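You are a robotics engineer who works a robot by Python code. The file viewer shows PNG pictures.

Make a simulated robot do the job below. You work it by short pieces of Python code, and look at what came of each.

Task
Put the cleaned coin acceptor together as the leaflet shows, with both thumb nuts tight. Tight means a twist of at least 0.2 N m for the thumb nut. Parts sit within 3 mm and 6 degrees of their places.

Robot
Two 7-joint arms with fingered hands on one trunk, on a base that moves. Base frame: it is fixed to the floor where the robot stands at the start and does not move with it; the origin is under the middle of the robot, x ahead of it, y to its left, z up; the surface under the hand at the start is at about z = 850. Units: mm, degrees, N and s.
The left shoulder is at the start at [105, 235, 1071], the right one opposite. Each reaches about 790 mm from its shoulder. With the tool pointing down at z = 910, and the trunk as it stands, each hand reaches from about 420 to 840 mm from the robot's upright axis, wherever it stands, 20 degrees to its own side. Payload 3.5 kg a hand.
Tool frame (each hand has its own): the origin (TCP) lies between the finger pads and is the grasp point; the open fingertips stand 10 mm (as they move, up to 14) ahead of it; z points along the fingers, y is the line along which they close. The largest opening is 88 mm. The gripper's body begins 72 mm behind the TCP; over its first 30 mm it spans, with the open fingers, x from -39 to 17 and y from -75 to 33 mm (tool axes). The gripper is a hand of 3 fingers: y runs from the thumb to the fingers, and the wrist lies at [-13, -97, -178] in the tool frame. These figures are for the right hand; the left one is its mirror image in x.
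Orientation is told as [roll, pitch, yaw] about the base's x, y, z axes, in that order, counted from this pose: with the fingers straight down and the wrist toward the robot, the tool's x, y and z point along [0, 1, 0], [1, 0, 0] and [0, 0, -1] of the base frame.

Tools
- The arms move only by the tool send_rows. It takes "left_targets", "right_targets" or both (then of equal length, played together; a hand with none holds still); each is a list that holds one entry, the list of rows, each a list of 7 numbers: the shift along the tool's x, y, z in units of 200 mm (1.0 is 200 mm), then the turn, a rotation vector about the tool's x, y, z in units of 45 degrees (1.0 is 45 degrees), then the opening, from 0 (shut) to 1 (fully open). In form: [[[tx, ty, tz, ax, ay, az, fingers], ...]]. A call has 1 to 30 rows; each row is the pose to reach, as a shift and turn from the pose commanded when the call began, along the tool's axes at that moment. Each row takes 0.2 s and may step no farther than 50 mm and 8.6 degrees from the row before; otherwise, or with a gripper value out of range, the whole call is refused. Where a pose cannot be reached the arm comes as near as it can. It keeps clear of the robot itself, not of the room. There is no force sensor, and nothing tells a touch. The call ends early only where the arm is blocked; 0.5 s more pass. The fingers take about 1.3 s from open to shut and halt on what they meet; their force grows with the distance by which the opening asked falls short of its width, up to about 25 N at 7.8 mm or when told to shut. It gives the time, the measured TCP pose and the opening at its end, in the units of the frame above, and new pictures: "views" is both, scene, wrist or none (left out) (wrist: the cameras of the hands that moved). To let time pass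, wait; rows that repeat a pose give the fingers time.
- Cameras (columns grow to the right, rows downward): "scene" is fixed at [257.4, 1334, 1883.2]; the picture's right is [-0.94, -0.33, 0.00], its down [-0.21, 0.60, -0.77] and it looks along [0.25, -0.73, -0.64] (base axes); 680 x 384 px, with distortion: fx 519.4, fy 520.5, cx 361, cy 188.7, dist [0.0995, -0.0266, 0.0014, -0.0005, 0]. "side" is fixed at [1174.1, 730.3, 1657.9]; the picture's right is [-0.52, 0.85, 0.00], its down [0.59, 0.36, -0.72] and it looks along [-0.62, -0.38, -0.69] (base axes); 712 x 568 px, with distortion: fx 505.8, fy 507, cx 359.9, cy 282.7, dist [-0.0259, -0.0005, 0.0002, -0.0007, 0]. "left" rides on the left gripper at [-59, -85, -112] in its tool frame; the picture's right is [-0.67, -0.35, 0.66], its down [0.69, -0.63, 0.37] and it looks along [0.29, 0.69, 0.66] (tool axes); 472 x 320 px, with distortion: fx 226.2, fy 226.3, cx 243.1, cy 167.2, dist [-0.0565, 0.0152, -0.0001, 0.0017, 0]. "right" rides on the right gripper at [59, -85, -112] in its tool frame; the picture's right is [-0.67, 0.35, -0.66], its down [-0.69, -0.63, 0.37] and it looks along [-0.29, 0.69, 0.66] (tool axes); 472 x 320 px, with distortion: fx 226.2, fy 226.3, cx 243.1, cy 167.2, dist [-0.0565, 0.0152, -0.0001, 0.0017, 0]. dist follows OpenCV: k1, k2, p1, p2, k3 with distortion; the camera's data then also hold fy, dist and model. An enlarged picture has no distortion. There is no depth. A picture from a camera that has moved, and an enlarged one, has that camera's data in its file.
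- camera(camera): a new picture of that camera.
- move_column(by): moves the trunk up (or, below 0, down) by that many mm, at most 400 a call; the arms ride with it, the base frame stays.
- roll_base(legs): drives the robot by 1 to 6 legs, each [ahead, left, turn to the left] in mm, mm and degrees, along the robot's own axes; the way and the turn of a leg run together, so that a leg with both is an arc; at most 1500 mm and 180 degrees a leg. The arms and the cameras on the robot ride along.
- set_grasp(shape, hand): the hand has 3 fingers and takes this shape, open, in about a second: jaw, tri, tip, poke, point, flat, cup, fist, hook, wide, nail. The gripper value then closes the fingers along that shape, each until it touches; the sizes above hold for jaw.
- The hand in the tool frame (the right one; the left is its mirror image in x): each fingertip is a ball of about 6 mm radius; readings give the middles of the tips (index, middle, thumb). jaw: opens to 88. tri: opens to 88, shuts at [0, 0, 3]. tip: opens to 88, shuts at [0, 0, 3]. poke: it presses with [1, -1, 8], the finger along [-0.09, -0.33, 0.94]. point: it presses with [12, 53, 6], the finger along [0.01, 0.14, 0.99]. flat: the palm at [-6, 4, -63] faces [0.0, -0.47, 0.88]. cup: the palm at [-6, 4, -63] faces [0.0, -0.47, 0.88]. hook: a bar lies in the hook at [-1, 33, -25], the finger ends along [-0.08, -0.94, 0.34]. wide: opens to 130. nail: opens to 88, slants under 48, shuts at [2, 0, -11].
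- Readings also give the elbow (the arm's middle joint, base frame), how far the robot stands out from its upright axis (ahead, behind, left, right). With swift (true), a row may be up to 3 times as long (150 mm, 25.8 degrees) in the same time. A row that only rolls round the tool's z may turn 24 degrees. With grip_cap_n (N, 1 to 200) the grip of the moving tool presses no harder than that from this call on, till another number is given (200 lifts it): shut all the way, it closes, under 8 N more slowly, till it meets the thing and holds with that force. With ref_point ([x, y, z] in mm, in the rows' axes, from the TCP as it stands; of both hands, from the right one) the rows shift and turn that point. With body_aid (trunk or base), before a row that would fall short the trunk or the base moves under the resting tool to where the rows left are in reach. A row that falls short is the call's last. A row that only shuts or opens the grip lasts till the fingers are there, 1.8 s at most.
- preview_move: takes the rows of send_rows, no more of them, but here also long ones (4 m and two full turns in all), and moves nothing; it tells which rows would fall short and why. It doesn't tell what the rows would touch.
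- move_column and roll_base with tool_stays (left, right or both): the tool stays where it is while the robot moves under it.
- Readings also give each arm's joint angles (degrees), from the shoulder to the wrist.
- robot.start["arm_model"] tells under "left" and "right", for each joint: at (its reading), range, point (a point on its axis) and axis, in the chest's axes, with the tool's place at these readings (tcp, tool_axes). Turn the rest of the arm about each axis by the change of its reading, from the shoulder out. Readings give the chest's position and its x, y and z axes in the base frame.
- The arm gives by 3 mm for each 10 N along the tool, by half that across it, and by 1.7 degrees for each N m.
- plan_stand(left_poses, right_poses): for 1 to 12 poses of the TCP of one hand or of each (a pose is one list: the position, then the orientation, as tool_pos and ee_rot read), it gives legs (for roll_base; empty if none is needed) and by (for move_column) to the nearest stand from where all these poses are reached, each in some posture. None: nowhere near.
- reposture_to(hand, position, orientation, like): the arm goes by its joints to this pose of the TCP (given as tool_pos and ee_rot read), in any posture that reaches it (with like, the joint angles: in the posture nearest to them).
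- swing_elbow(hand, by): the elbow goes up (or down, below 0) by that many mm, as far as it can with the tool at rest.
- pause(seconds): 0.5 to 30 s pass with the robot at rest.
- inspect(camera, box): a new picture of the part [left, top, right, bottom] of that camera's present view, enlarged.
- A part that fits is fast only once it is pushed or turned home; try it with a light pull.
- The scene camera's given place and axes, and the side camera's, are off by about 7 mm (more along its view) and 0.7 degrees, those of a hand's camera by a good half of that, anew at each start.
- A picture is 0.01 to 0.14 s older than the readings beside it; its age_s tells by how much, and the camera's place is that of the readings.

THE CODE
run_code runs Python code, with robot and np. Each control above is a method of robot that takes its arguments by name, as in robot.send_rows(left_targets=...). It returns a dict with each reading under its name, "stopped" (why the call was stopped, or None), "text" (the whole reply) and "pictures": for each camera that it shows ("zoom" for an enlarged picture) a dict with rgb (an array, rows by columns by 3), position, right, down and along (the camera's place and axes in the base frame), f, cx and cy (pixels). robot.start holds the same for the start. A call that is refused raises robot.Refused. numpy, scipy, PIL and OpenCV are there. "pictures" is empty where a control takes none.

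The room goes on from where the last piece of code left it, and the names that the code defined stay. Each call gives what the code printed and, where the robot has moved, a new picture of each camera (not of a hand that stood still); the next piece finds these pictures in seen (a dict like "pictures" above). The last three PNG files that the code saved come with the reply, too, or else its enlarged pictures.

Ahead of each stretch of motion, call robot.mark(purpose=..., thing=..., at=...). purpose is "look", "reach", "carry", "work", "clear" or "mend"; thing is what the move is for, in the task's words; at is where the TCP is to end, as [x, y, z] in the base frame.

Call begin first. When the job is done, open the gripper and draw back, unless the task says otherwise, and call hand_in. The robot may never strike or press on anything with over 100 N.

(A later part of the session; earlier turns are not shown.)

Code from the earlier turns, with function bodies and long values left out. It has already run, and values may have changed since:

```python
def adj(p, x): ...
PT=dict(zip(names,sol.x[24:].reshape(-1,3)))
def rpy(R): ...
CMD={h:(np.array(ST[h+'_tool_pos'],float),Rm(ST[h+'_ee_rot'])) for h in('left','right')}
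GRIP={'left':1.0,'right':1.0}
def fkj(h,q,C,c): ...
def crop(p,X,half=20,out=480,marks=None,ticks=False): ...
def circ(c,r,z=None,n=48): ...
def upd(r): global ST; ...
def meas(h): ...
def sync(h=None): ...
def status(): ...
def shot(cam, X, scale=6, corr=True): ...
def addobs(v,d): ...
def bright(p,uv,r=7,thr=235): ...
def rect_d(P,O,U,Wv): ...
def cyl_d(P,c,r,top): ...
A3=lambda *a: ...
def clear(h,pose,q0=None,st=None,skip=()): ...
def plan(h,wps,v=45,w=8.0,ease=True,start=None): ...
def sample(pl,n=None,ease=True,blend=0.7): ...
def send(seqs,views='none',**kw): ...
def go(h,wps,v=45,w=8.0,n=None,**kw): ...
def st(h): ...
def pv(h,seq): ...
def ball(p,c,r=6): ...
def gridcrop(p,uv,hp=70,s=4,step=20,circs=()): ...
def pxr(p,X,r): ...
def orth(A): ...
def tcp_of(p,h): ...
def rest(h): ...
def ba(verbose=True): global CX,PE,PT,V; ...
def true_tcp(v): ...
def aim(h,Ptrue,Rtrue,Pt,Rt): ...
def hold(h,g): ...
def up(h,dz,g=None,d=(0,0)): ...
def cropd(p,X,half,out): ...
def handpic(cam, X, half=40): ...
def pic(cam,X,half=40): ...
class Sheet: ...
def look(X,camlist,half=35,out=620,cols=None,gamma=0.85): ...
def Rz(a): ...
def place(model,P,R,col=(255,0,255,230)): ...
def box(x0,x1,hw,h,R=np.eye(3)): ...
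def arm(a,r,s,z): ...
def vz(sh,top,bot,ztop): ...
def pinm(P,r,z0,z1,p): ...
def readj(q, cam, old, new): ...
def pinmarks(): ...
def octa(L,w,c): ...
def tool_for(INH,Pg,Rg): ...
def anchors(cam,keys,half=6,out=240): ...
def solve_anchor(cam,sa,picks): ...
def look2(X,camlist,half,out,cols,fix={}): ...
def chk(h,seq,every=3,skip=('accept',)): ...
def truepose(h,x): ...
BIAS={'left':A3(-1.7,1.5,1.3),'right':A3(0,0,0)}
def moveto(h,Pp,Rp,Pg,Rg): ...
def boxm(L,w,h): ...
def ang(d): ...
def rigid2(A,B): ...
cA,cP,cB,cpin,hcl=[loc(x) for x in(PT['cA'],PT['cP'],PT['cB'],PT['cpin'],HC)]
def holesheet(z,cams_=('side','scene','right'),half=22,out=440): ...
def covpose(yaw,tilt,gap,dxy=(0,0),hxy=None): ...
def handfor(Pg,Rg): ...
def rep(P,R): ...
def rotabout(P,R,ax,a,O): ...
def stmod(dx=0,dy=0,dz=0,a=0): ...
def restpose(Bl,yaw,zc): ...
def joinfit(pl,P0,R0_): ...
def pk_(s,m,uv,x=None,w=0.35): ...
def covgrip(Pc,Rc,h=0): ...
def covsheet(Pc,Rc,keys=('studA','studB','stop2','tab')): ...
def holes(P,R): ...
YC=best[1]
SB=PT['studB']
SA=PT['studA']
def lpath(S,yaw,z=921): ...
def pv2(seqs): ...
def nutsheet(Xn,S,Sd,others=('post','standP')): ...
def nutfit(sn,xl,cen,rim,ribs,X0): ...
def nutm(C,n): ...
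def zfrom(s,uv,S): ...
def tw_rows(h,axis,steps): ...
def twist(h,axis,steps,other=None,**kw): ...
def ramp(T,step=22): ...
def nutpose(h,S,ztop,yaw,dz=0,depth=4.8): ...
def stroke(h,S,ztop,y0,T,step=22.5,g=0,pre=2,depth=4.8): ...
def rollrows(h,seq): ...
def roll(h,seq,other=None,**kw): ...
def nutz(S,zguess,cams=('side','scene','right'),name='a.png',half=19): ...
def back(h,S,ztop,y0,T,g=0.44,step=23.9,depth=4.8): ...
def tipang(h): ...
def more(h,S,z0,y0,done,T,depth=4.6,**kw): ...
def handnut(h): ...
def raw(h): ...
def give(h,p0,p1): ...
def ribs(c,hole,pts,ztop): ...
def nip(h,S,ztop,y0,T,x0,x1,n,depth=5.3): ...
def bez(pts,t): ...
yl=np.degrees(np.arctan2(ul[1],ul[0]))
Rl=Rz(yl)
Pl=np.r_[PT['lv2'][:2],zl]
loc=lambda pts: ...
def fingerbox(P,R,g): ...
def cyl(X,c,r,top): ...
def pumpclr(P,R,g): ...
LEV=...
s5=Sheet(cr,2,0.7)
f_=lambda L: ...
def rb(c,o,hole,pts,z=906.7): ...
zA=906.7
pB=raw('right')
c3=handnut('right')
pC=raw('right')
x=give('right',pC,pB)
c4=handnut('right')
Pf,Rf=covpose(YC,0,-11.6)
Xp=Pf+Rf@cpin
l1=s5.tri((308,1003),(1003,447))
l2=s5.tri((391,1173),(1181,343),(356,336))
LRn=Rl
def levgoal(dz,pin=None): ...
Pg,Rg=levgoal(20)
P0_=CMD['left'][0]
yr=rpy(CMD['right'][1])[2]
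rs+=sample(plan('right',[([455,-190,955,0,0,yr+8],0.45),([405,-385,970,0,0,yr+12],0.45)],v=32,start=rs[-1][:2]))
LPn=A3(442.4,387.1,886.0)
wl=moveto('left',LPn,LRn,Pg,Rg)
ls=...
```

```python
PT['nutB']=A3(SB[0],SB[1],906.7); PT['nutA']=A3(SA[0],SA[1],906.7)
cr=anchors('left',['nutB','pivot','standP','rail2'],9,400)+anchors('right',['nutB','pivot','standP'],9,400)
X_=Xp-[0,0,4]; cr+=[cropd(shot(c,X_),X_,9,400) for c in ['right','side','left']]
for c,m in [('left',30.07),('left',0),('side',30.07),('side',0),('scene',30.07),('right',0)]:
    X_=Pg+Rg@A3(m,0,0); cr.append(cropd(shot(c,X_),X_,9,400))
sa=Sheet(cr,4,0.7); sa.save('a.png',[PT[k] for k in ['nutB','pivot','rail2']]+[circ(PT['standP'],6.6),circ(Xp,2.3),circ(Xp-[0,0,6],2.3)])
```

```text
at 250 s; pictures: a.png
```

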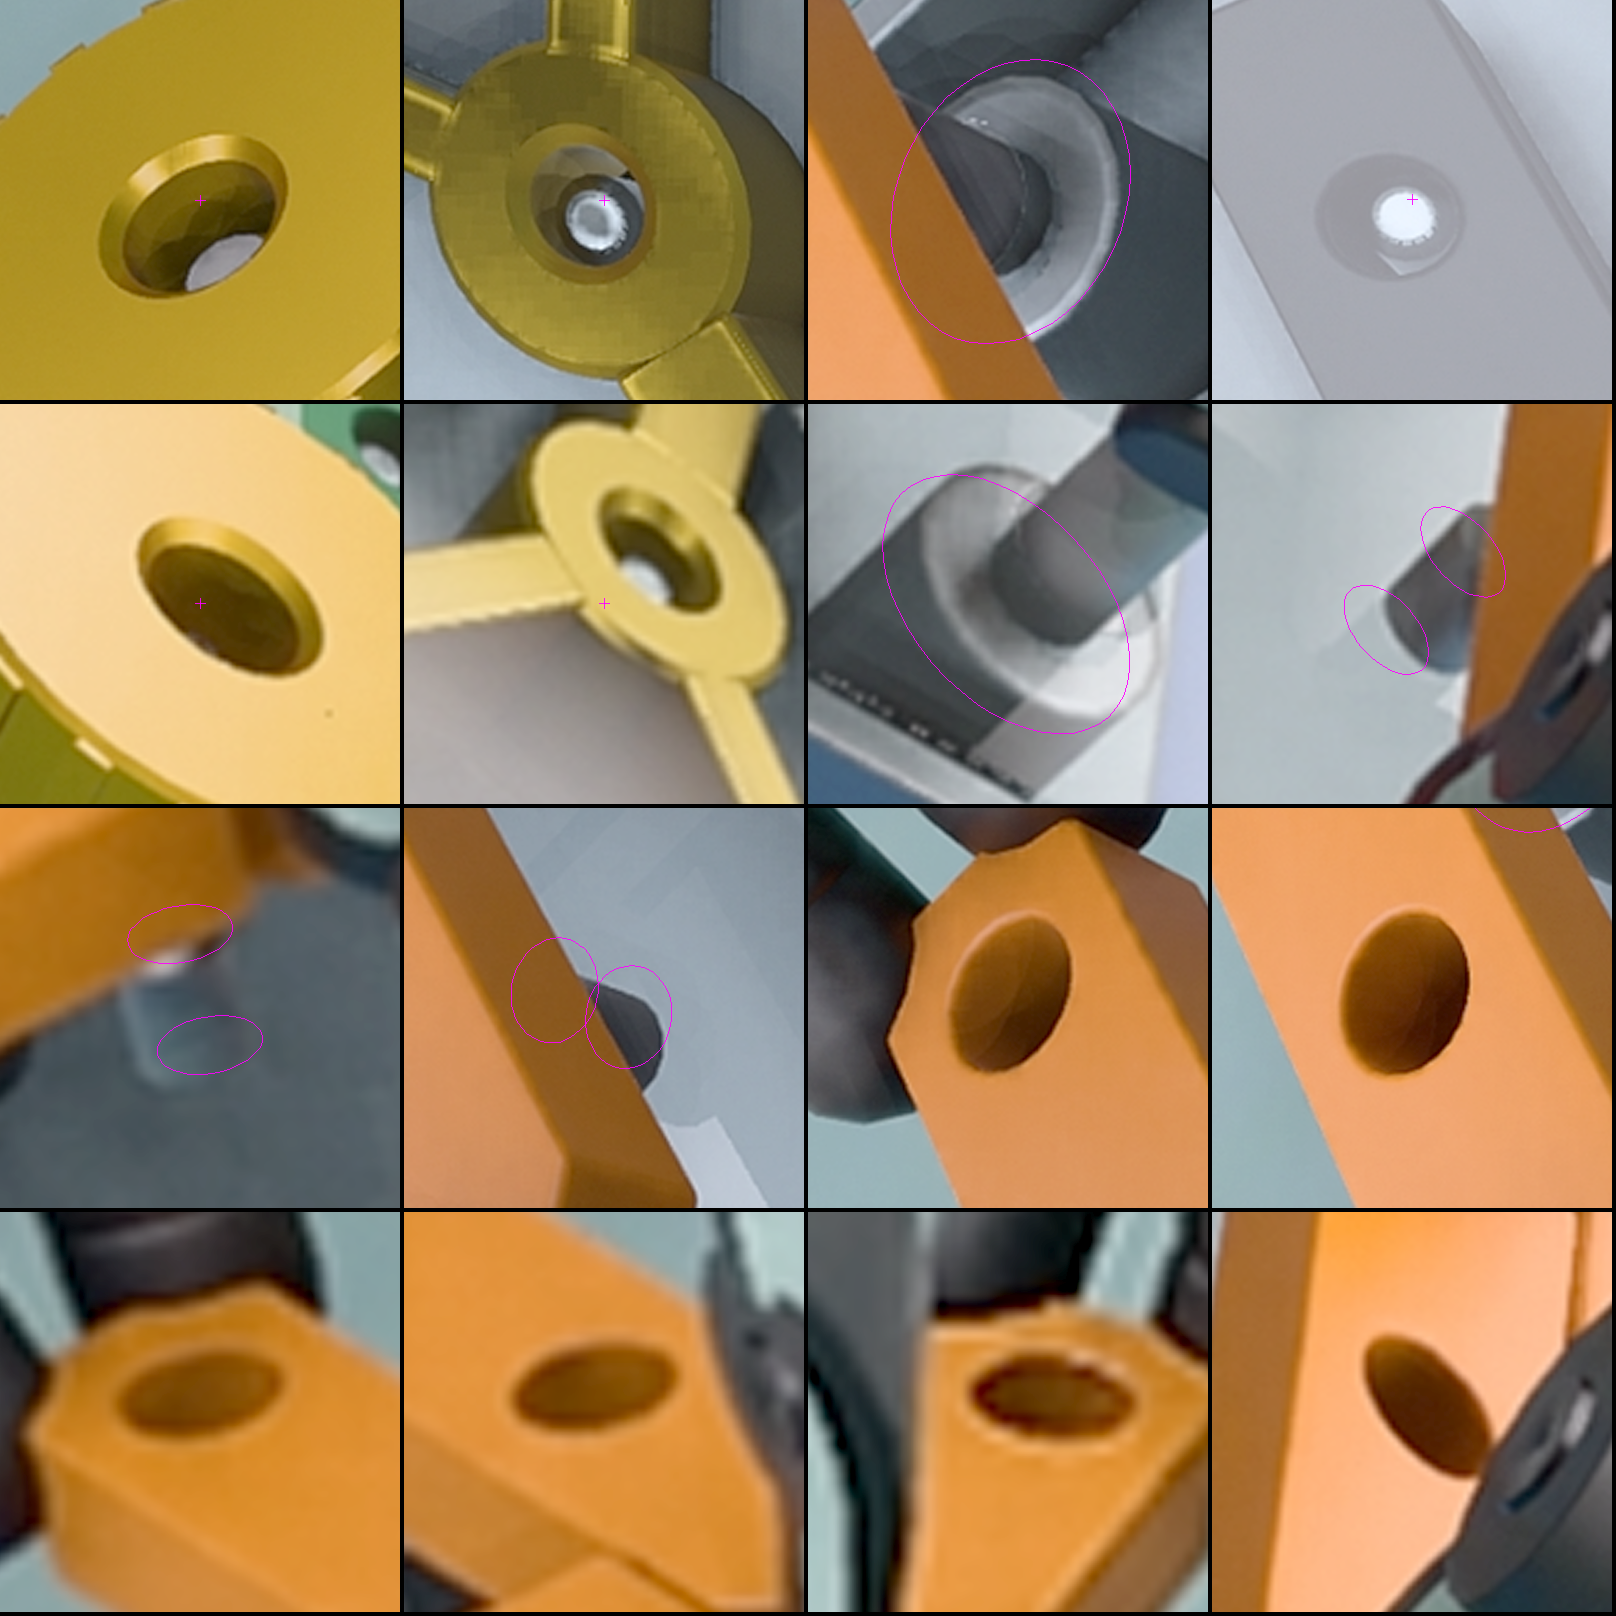

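```python
import inspect as _i
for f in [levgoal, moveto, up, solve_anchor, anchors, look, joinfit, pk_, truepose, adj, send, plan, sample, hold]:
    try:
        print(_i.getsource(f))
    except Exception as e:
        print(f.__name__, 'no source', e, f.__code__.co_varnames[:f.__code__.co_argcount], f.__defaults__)
print(LEV)
print({k:np.round(v,1).tolist() for k,v in PT.items()})
status()
```

```text
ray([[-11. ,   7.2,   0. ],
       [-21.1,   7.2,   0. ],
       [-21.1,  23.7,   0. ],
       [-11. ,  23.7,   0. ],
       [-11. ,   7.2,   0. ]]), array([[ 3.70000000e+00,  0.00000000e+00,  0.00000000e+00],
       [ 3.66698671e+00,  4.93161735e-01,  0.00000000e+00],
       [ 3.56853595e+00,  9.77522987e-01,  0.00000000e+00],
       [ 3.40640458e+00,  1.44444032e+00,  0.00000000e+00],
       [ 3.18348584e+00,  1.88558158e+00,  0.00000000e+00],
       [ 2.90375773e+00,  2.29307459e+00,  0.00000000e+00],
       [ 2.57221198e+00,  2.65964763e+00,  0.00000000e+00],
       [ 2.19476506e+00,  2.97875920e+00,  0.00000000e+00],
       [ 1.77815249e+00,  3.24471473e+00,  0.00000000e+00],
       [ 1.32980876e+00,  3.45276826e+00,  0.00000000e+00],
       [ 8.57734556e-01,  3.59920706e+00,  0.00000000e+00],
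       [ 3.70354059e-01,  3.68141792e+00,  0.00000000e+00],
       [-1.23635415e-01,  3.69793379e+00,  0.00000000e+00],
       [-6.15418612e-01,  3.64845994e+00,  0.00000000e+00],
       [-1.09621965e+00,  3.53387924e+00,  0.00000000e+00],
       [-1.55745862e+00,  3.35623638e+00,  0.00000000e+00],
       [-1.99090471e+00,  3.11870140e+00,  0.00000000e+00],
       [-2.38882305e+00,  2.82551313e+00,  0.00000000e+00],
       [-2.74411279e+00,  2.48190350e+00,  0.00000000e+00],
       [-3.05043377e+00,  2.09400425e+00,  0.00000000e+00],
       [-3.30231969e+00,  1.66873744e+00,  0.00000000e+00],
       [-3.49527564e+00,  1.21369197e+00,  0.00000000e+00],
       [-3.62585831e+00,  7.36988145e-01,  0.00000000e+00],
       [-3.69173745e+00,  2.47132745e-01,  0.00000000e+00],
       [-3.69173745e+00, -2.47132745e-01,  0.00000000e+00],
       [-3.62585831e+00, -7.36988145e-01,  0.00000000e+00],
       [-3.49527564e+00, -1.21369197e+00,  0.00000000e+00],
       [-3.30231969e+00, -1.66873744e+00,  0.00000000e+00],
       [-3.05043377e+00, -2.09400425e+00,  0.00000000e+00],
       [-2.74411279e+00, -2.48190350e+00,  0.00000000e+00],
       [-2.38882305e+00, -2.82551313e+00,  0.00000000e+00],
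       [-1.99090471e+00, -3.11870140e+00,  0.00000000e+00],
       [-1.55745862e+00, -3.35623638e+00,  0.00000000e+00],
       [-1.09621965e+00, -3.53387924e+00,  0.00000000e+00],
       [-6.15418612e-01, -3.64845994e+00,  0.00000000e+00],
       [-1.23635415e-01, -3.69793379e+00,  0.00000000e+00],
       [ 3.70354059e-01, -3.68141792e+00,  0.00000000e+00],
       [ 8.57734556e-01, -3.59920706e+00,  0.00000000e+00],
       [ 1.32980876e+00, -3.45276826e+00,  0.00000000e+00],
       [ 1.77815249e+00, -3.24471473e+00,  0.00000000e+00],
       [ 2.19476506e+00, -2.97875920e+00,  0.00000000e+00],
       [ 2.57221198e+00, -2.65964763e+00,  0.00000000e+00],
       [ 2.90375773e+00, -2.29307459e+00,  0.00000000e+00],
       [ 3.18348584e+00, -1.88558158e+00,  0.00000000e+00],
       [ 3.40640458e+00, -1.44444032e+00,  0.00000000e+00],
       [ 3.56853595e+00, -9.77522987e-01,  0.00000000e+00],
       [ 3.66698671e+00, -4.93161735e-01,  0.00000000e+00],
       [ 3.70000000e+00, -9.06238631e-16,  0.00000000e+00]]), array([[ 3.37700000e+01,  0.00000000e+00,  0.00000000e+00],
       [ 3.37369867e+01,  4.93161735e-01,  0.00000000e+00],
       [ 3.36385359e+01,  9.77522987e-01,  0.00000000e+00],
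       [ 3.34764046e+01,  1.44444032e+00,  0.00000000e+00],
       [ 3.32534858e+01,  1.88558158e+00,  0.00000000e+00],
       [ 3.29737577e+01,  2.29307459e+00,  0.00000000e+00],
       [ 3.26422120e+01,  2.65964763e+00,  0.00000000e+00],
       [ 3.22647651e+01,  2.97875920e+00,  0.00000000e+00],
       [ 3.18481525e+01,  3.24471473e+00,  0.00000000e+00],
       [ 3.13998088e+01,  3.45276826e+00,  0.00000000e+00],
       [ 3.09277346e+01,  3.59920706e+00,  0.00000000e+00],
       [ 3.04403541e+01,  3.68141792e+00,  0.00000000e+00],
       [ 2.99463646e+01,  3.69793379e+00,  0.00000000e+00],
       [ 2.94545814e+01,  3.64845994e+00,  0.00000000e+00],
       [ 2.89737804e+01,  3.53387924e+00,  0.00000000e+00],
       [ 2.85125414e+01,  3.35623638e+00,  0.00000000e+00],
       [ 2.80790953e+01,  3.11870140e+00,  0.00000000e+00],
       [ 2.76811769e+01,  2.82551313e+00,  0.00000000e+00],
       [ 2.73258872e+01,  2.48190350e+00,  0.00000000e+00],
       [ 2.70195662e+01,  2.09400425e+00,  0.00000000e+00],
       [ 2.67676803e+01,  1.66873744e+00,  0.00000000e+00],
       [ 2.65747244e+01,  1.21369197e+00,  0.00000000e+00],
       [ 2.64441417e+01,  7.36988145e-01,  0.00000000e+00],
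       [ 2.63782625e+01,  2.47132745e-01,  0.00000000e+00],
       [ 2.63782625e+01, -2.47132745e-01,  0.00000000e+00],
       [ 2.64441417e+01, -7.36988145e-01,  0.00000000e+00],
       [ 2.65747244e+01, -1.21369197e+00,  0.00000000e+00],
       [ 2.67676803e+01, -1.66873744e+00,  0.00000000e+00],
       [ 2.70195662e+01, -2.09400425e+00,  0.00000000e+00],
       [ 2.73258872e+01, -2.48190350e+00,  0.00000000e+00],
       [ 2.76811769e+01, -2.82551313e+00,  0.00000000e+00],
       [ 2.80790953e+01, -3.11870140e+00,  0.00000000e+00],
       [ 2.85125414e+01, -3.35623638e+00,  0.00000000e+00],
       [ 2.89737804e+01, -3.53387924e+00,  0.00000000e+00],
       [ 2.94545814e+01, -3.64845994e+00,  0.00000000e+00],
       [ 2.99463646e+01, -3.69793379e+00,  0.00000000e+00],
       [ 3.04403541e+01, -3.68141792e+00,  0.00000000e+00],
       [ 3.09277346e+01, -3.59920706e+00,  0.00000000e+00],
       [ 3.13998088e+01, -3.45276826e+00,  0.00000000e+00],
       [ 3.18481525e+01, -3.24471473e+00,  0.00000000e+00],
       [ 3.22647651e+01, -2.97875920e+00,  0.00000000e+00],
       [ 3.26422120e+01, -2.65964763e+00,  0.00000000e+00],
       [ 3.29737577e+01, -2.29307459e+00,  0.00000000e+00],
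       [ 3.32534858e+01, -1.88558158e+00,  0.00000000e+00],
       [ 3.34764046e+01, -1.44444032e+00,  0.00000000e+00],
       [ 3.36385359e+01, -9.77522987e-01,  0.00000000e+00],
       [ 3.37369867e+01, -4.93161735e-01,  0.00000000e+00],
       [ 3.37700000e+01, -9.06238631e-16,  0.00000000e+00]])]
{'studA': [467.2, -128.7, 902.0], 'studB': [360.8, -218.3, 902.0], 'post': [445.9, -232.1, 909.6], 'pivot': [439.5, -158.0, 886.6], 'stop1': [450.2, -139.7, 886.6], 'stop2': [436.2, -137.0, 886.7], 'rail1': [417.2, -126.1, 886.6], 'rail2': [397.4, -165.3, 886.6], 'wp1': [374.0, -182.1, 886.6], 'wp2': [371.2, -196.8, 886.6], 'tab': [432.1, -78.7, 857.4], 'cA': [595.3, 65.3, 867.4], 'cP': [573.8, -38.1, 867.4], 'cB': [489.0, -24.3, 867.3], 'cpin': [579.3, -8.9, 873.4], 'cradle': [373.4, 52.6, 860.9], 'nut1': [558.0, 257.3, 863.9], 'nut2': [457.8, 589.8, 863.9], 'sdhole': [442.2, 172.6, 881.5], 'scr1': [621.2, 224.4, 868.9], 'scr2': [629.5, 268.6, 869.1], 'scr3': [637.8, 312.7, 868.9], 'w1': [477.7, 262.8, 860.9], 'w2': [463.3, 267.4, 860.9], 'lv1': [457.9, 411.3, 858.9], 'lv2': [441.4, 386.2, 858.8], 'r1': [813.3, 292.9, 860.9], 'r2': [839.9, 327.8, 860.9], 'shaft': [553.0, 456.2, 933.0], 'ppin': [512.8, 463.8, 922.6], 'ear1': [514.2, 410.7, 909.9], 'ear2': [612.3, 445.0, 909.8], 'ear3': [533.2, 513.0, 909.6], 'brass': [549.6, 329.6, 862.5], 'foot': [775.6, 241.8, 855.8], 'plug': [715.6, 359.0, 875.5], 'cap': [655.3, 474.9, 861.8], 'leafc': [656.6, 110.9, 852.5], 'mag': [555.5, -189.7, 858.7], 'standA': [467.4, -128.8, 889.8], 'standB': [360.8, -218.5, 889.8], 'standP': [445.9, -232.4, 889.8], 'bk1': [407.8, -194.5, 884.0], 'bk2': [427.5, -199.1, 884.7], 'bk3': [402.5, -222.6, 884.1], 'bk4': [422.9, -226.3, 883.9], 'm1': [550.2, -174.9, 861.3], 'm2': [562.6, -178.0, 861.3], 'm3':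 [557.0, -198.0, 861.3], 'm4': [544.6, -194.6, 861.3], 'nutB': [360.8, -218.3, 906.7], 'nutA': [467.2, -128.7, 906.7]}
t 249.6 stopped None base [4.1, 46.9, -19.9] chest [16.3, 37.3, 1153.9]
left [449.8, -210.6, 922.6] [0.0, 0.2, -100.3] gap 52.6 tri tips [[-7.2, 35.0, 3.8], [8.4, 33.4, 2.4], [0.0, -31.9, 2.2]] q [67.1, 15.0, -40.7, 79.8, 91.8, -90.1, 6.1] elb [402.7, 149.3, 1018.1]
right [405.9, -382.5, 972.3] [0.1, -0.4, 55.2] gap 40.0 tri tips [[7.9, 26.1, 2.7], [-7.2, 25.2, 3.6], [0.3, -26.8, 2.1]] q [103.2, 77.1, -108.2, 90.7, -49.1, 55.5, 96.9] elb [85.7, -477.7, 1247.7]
at 250 s; pictures: none, as the robot has not moved
```

```python
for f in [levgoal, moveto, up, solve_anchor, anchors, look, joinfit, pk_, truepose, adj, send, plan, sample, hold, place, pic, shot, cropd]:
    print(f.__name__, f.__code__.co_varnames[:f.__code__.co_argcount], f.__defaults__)
print([m for m in dir(sa) if not m.startswith('__')])
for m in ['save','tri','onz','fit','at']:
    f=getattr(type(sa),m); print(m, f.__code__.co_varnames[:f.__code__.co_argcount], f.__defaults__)
print(LEV[0]); print(len(LEV))
print(levgoal(20)); print(levgoal(0))
print(CMD['left'][0], rpy(CMD['left'][1]), GRIP, BIAS)
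print([ (type(c), list(c.keys()) if hasattr(c,'keys') else None) for c in (sa.c[:1] if isinstance(sa.c,list) else [sa.c])])
```

```text
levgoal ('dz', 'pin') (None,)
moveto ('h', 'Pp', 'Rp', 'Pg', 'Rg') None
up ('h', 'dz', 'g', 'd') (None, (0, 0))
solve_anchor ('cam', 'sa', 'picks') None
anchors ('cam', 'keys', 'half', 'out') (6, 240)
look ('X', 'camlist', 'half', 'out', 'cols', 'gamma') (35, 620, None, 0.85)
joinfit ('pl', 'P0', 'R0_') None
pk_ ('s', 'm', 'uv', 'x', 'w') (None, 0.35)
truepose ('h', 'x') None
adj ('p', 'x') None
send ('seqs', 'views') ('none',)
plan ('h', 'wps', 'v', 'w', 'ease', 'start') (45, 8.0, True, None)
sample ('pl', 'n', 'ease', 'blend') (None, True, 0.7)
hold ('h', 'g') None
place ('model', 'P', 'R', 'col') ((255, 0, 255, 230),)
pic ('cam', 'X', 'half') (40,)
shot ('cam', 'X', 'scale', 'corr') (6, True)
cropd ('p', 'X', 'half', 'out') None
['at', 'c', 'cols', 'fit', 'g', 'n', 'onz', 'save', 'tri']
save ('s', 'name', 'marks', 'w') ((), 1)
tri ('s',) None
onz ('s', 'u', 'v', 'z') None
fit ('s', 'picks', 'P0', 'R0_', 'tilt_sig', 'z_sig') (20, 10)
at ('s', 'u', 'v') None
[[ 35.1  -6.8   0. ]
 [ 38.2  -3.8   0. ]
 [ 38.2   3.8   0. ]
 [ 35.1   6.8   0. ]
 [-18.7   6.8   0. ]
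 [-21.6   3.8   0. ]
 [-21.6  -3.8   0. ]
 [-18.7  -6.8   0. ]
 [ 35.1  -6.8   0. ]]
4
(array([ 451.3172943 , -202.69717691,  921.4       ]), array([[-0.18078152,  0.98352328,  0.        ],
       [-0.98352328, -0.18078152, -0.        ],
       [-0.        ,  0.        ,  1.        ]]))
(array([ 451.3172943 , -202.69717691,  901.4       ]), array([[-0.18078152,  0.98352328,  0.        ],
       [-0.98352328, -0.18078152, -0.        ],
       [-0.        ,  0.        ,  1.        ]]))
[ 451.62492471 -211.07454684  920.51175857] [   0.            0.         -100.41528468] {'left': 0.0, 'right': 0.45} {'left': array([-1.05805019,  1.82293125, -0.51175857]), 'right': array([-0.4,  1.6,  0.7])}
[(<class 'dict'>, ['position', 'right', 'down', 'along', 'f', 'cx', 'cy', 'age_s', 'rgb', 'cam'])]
at 250 s; pictures: none, as the robot has not moved
```

```python
Xm=np.array([448.6,-217.5,908.])
s1=look(Xm,['side','scene','left','right'],half=42,out=900,cols=2)
s1.save('s1.png')
```

```text
at 250 s; pictures: s1.png
```

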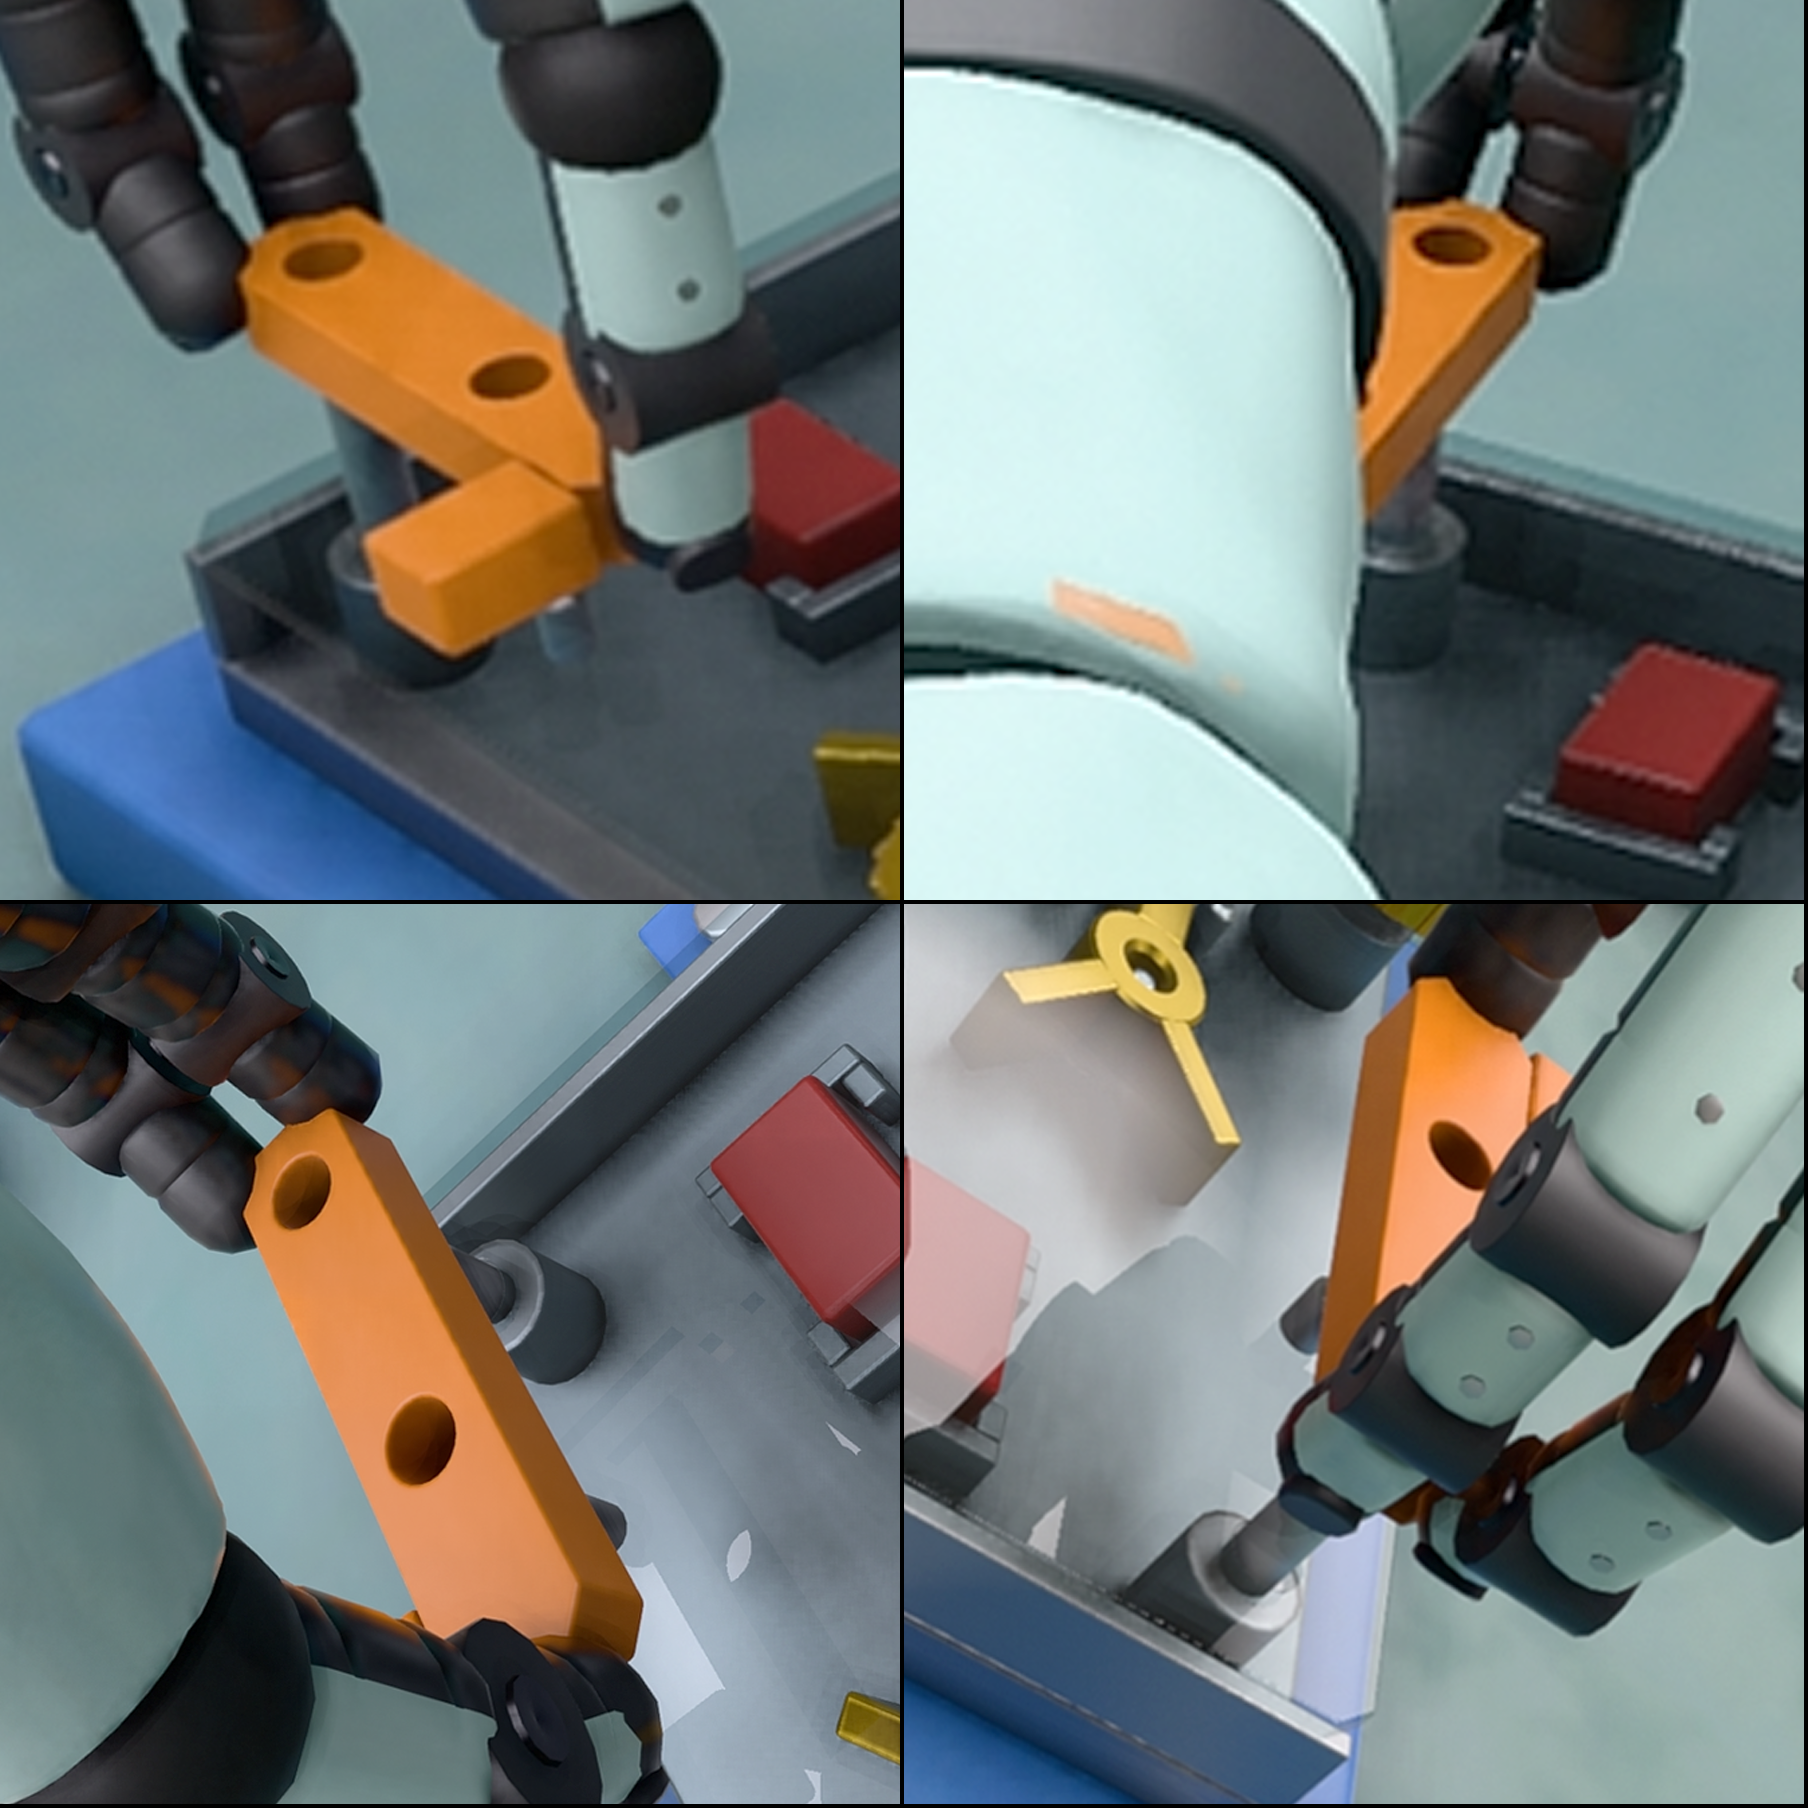

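```python
xl=solve_anchor('left',sa,{'nutB':(194,216),'pivot':(596,217),'standP':(1004,207),'rail2':(1404,214)})
xr=solve_anchor('right',sa,{'nutB':(230,597),'pivot':(642,582),'standP':(1043,590)})
print(xl,xr)
print([c['cam'] for c in sa.c])
sa.save('sa.png')
```

```text
left anchor [ 0.35 -0.65 -0.17] [-0.04 -0.05 -0.08] res [0.07, -0.06, -0.03, -0.19, -0.06, 0.22, 0.02, 0.03]
right anchor [-0.37 -0.62 -0.04] [-0.25 -0.24  0.  ] res [0.01, -0.07, -0.04, 0.09, 0.02, -0.03]
[ 0.3482309  -0.65271106 -0.16515191 -0.00065772 -0.00083344 -0.00139157] [-3.68105876e-01 -6.24819019e-01 -4.31347036e-02 -4.33285968e-03
 -4.25752825e-03  4.75733099e-05]
['left', 'left', 'left', 'left', 'right', 'right', 'right', 'right', 'side', 'left', 'left', 'left', 'side', 'side', 'scene', 'right']
at 250 s; pictures: sa.png
```

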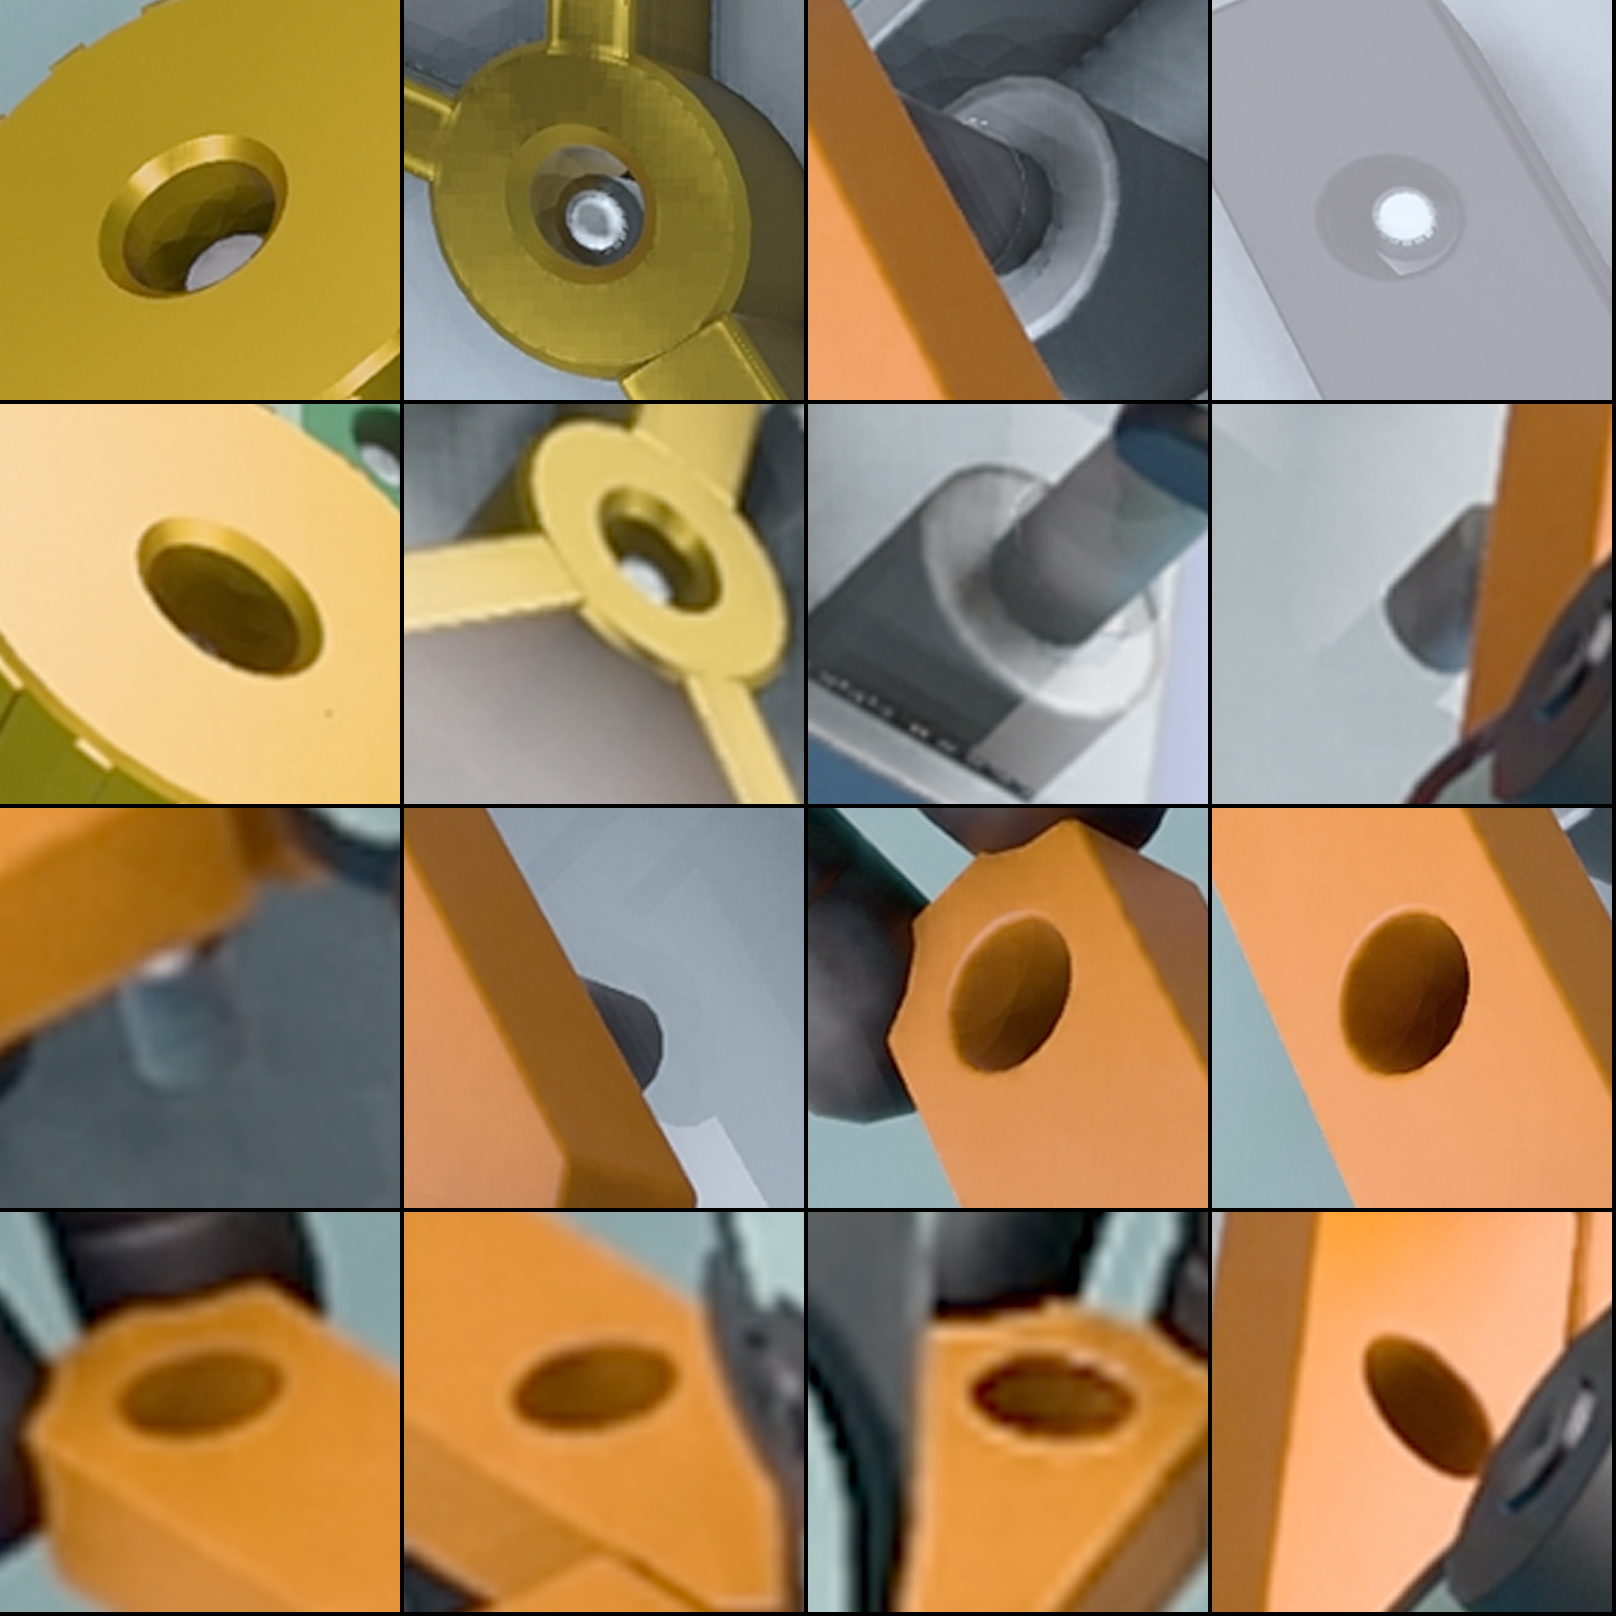

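```python
def rayx(s,u,v,x=None):
    # ray of a sheet pixel, optional camera correction x
    g=s.g if hasattr(s,'g') else None
    r=s.at(u,v)
    return r
print(type(sa.at(1010,993)), [type(k) for k in sa.at(1010,993)], sa.at(1010,993)[1:], sa.n, sa.g, sa.cols)
def ray_of(s,u,v,x=None):
    c,uu,vv=s.at(u,v) if len(s.at(u,v))==3 else (s.at(u,v)[0],*s.at(u,v)[1])
    if x is not None: c=adj(c,x)
    d=np.array(c['along'])+np.array(c['right'])*(uu-c['cx'])/c['f']+np.array(c['down'])*(vv-c['cy'])/c['f']
    return np.array(c['position'],float), d/np.linalg.norm(d)
def trir(rays,w=None):
    A=np.zeros((3,3));b=np.zeros(3)
    w=w or [1]*len(rays)
    for (o,d),k in zip(rays,w):
        M=(np.eye(3)-np.outer(d,d))*k;A+=M;b+=M@o
    X=np.linalg.solve(A,b)
    return X,[round(float(np.linalg.norm((np.eye(3)-np.outer(d,d))@(X-o))),2) for o,d in rays]
r_l1=[ray_of(sa,1010,993,xl),ray_of(sa,201+3,1396+12),ray_of(sa,1053-12,1398+22)]
r_l2=[ray_of(sa,1404,991,xl),ray_of(sa,594+3,1387+12),ray_of(sa,1428,1406,xr)]
r_pin=[ray_of(sa,620,1043,xl),ray_of(sa,192+3,1060+12),ray_of(sa,1426,628,xr)]
for n_,r_ in [('lv1',r_l1),('lv2',r_l2),('pin',r_pin)]:
    X,e=trir(r_);print(n_,X.round(2),e)
    print('  on z', [ (o+d*(X[2]-o[2])/d[2]).round(1).tolist() for o,d in r_])
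```

```text
<class 'tuple'> [<class 'dict'>, <class 'tuple'>] ((202, 185),) 400 0.7 4
lv1 [ 444.76 -233.46  920.67] [0.31, 0.09, 0.27]
  on z [[445.1, -233.7, 920.7], [444.8, -233.3, 920.7], [444.5, -233.3, 920.7]]
lv2 [ 450.49 -203.83  921.26] [0.11, 0.11, 0.21]
  on z [[450.6, -203.9, 921.3], [450.6, -203.9, 921.3], [450.3, -203.8, 921.3]]
pin [ 452.13 -202.91  892.55] [0.08, 0.23, 0.19]
  on z [[452.1, -202.9, 892.6], [452.4, -202.9, 892.6], [452.1, -202.7, 892.6]]
at 250 s; pictures: none, as the robot has not moved
```

```python
P0,R0=CMD['left']; P0=P0.copy()
robot.mark(purpose='carry',thing='lever',at=[451.6,-208.2,902.0])
dd=np.array([1.15,1.15,0])
seq=[(P0+dd*k+np.array([0,0,-z]),R0,0.0) for k,z in [(0.8,0.6),(1,1.6),(1,3),(1,5),(1,7),(1,8.5)]]
r=send({'left':seq})
status()
s1=look(np.array([448.6,-217.5,908.]),['side','scene','left','right'],half=36,out=900,cols=2)
s1.save('s1.png')
```

```text
t 251.1 stopped None base [4.1, 46.9, -19.9] chest [16.3, 37.3, 1153.9]
left [451.1, -208.2, 915.0] [0.0, 0.2, -100.3] gap 52.3 tri tips [[-7.2, 35.0, 3.8], [8.4, 33.4, 2.4], [0.0, -31.9, 2.2]] q [66.4, 14.8, -40.9, 79.1, 91.0, -89.2, 4.8] elb [400.8, 150.7, 1017.3]
right [405.9, -382.6, 972.3] [0.0, -0.4, 55.2] gap 40.0 tri tips [[7.9, 26.1, 2.7], [-7.2, 25.2, 3.6], [0.3, -26.8, 2.1]] q [103.1, 77.2, -108.2, 90.7, -49.1, 55.5, 96.9] elb [85.7, -477.7, 1247.7]
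at 251 s; pictures: scene, left, side, s1.png
```

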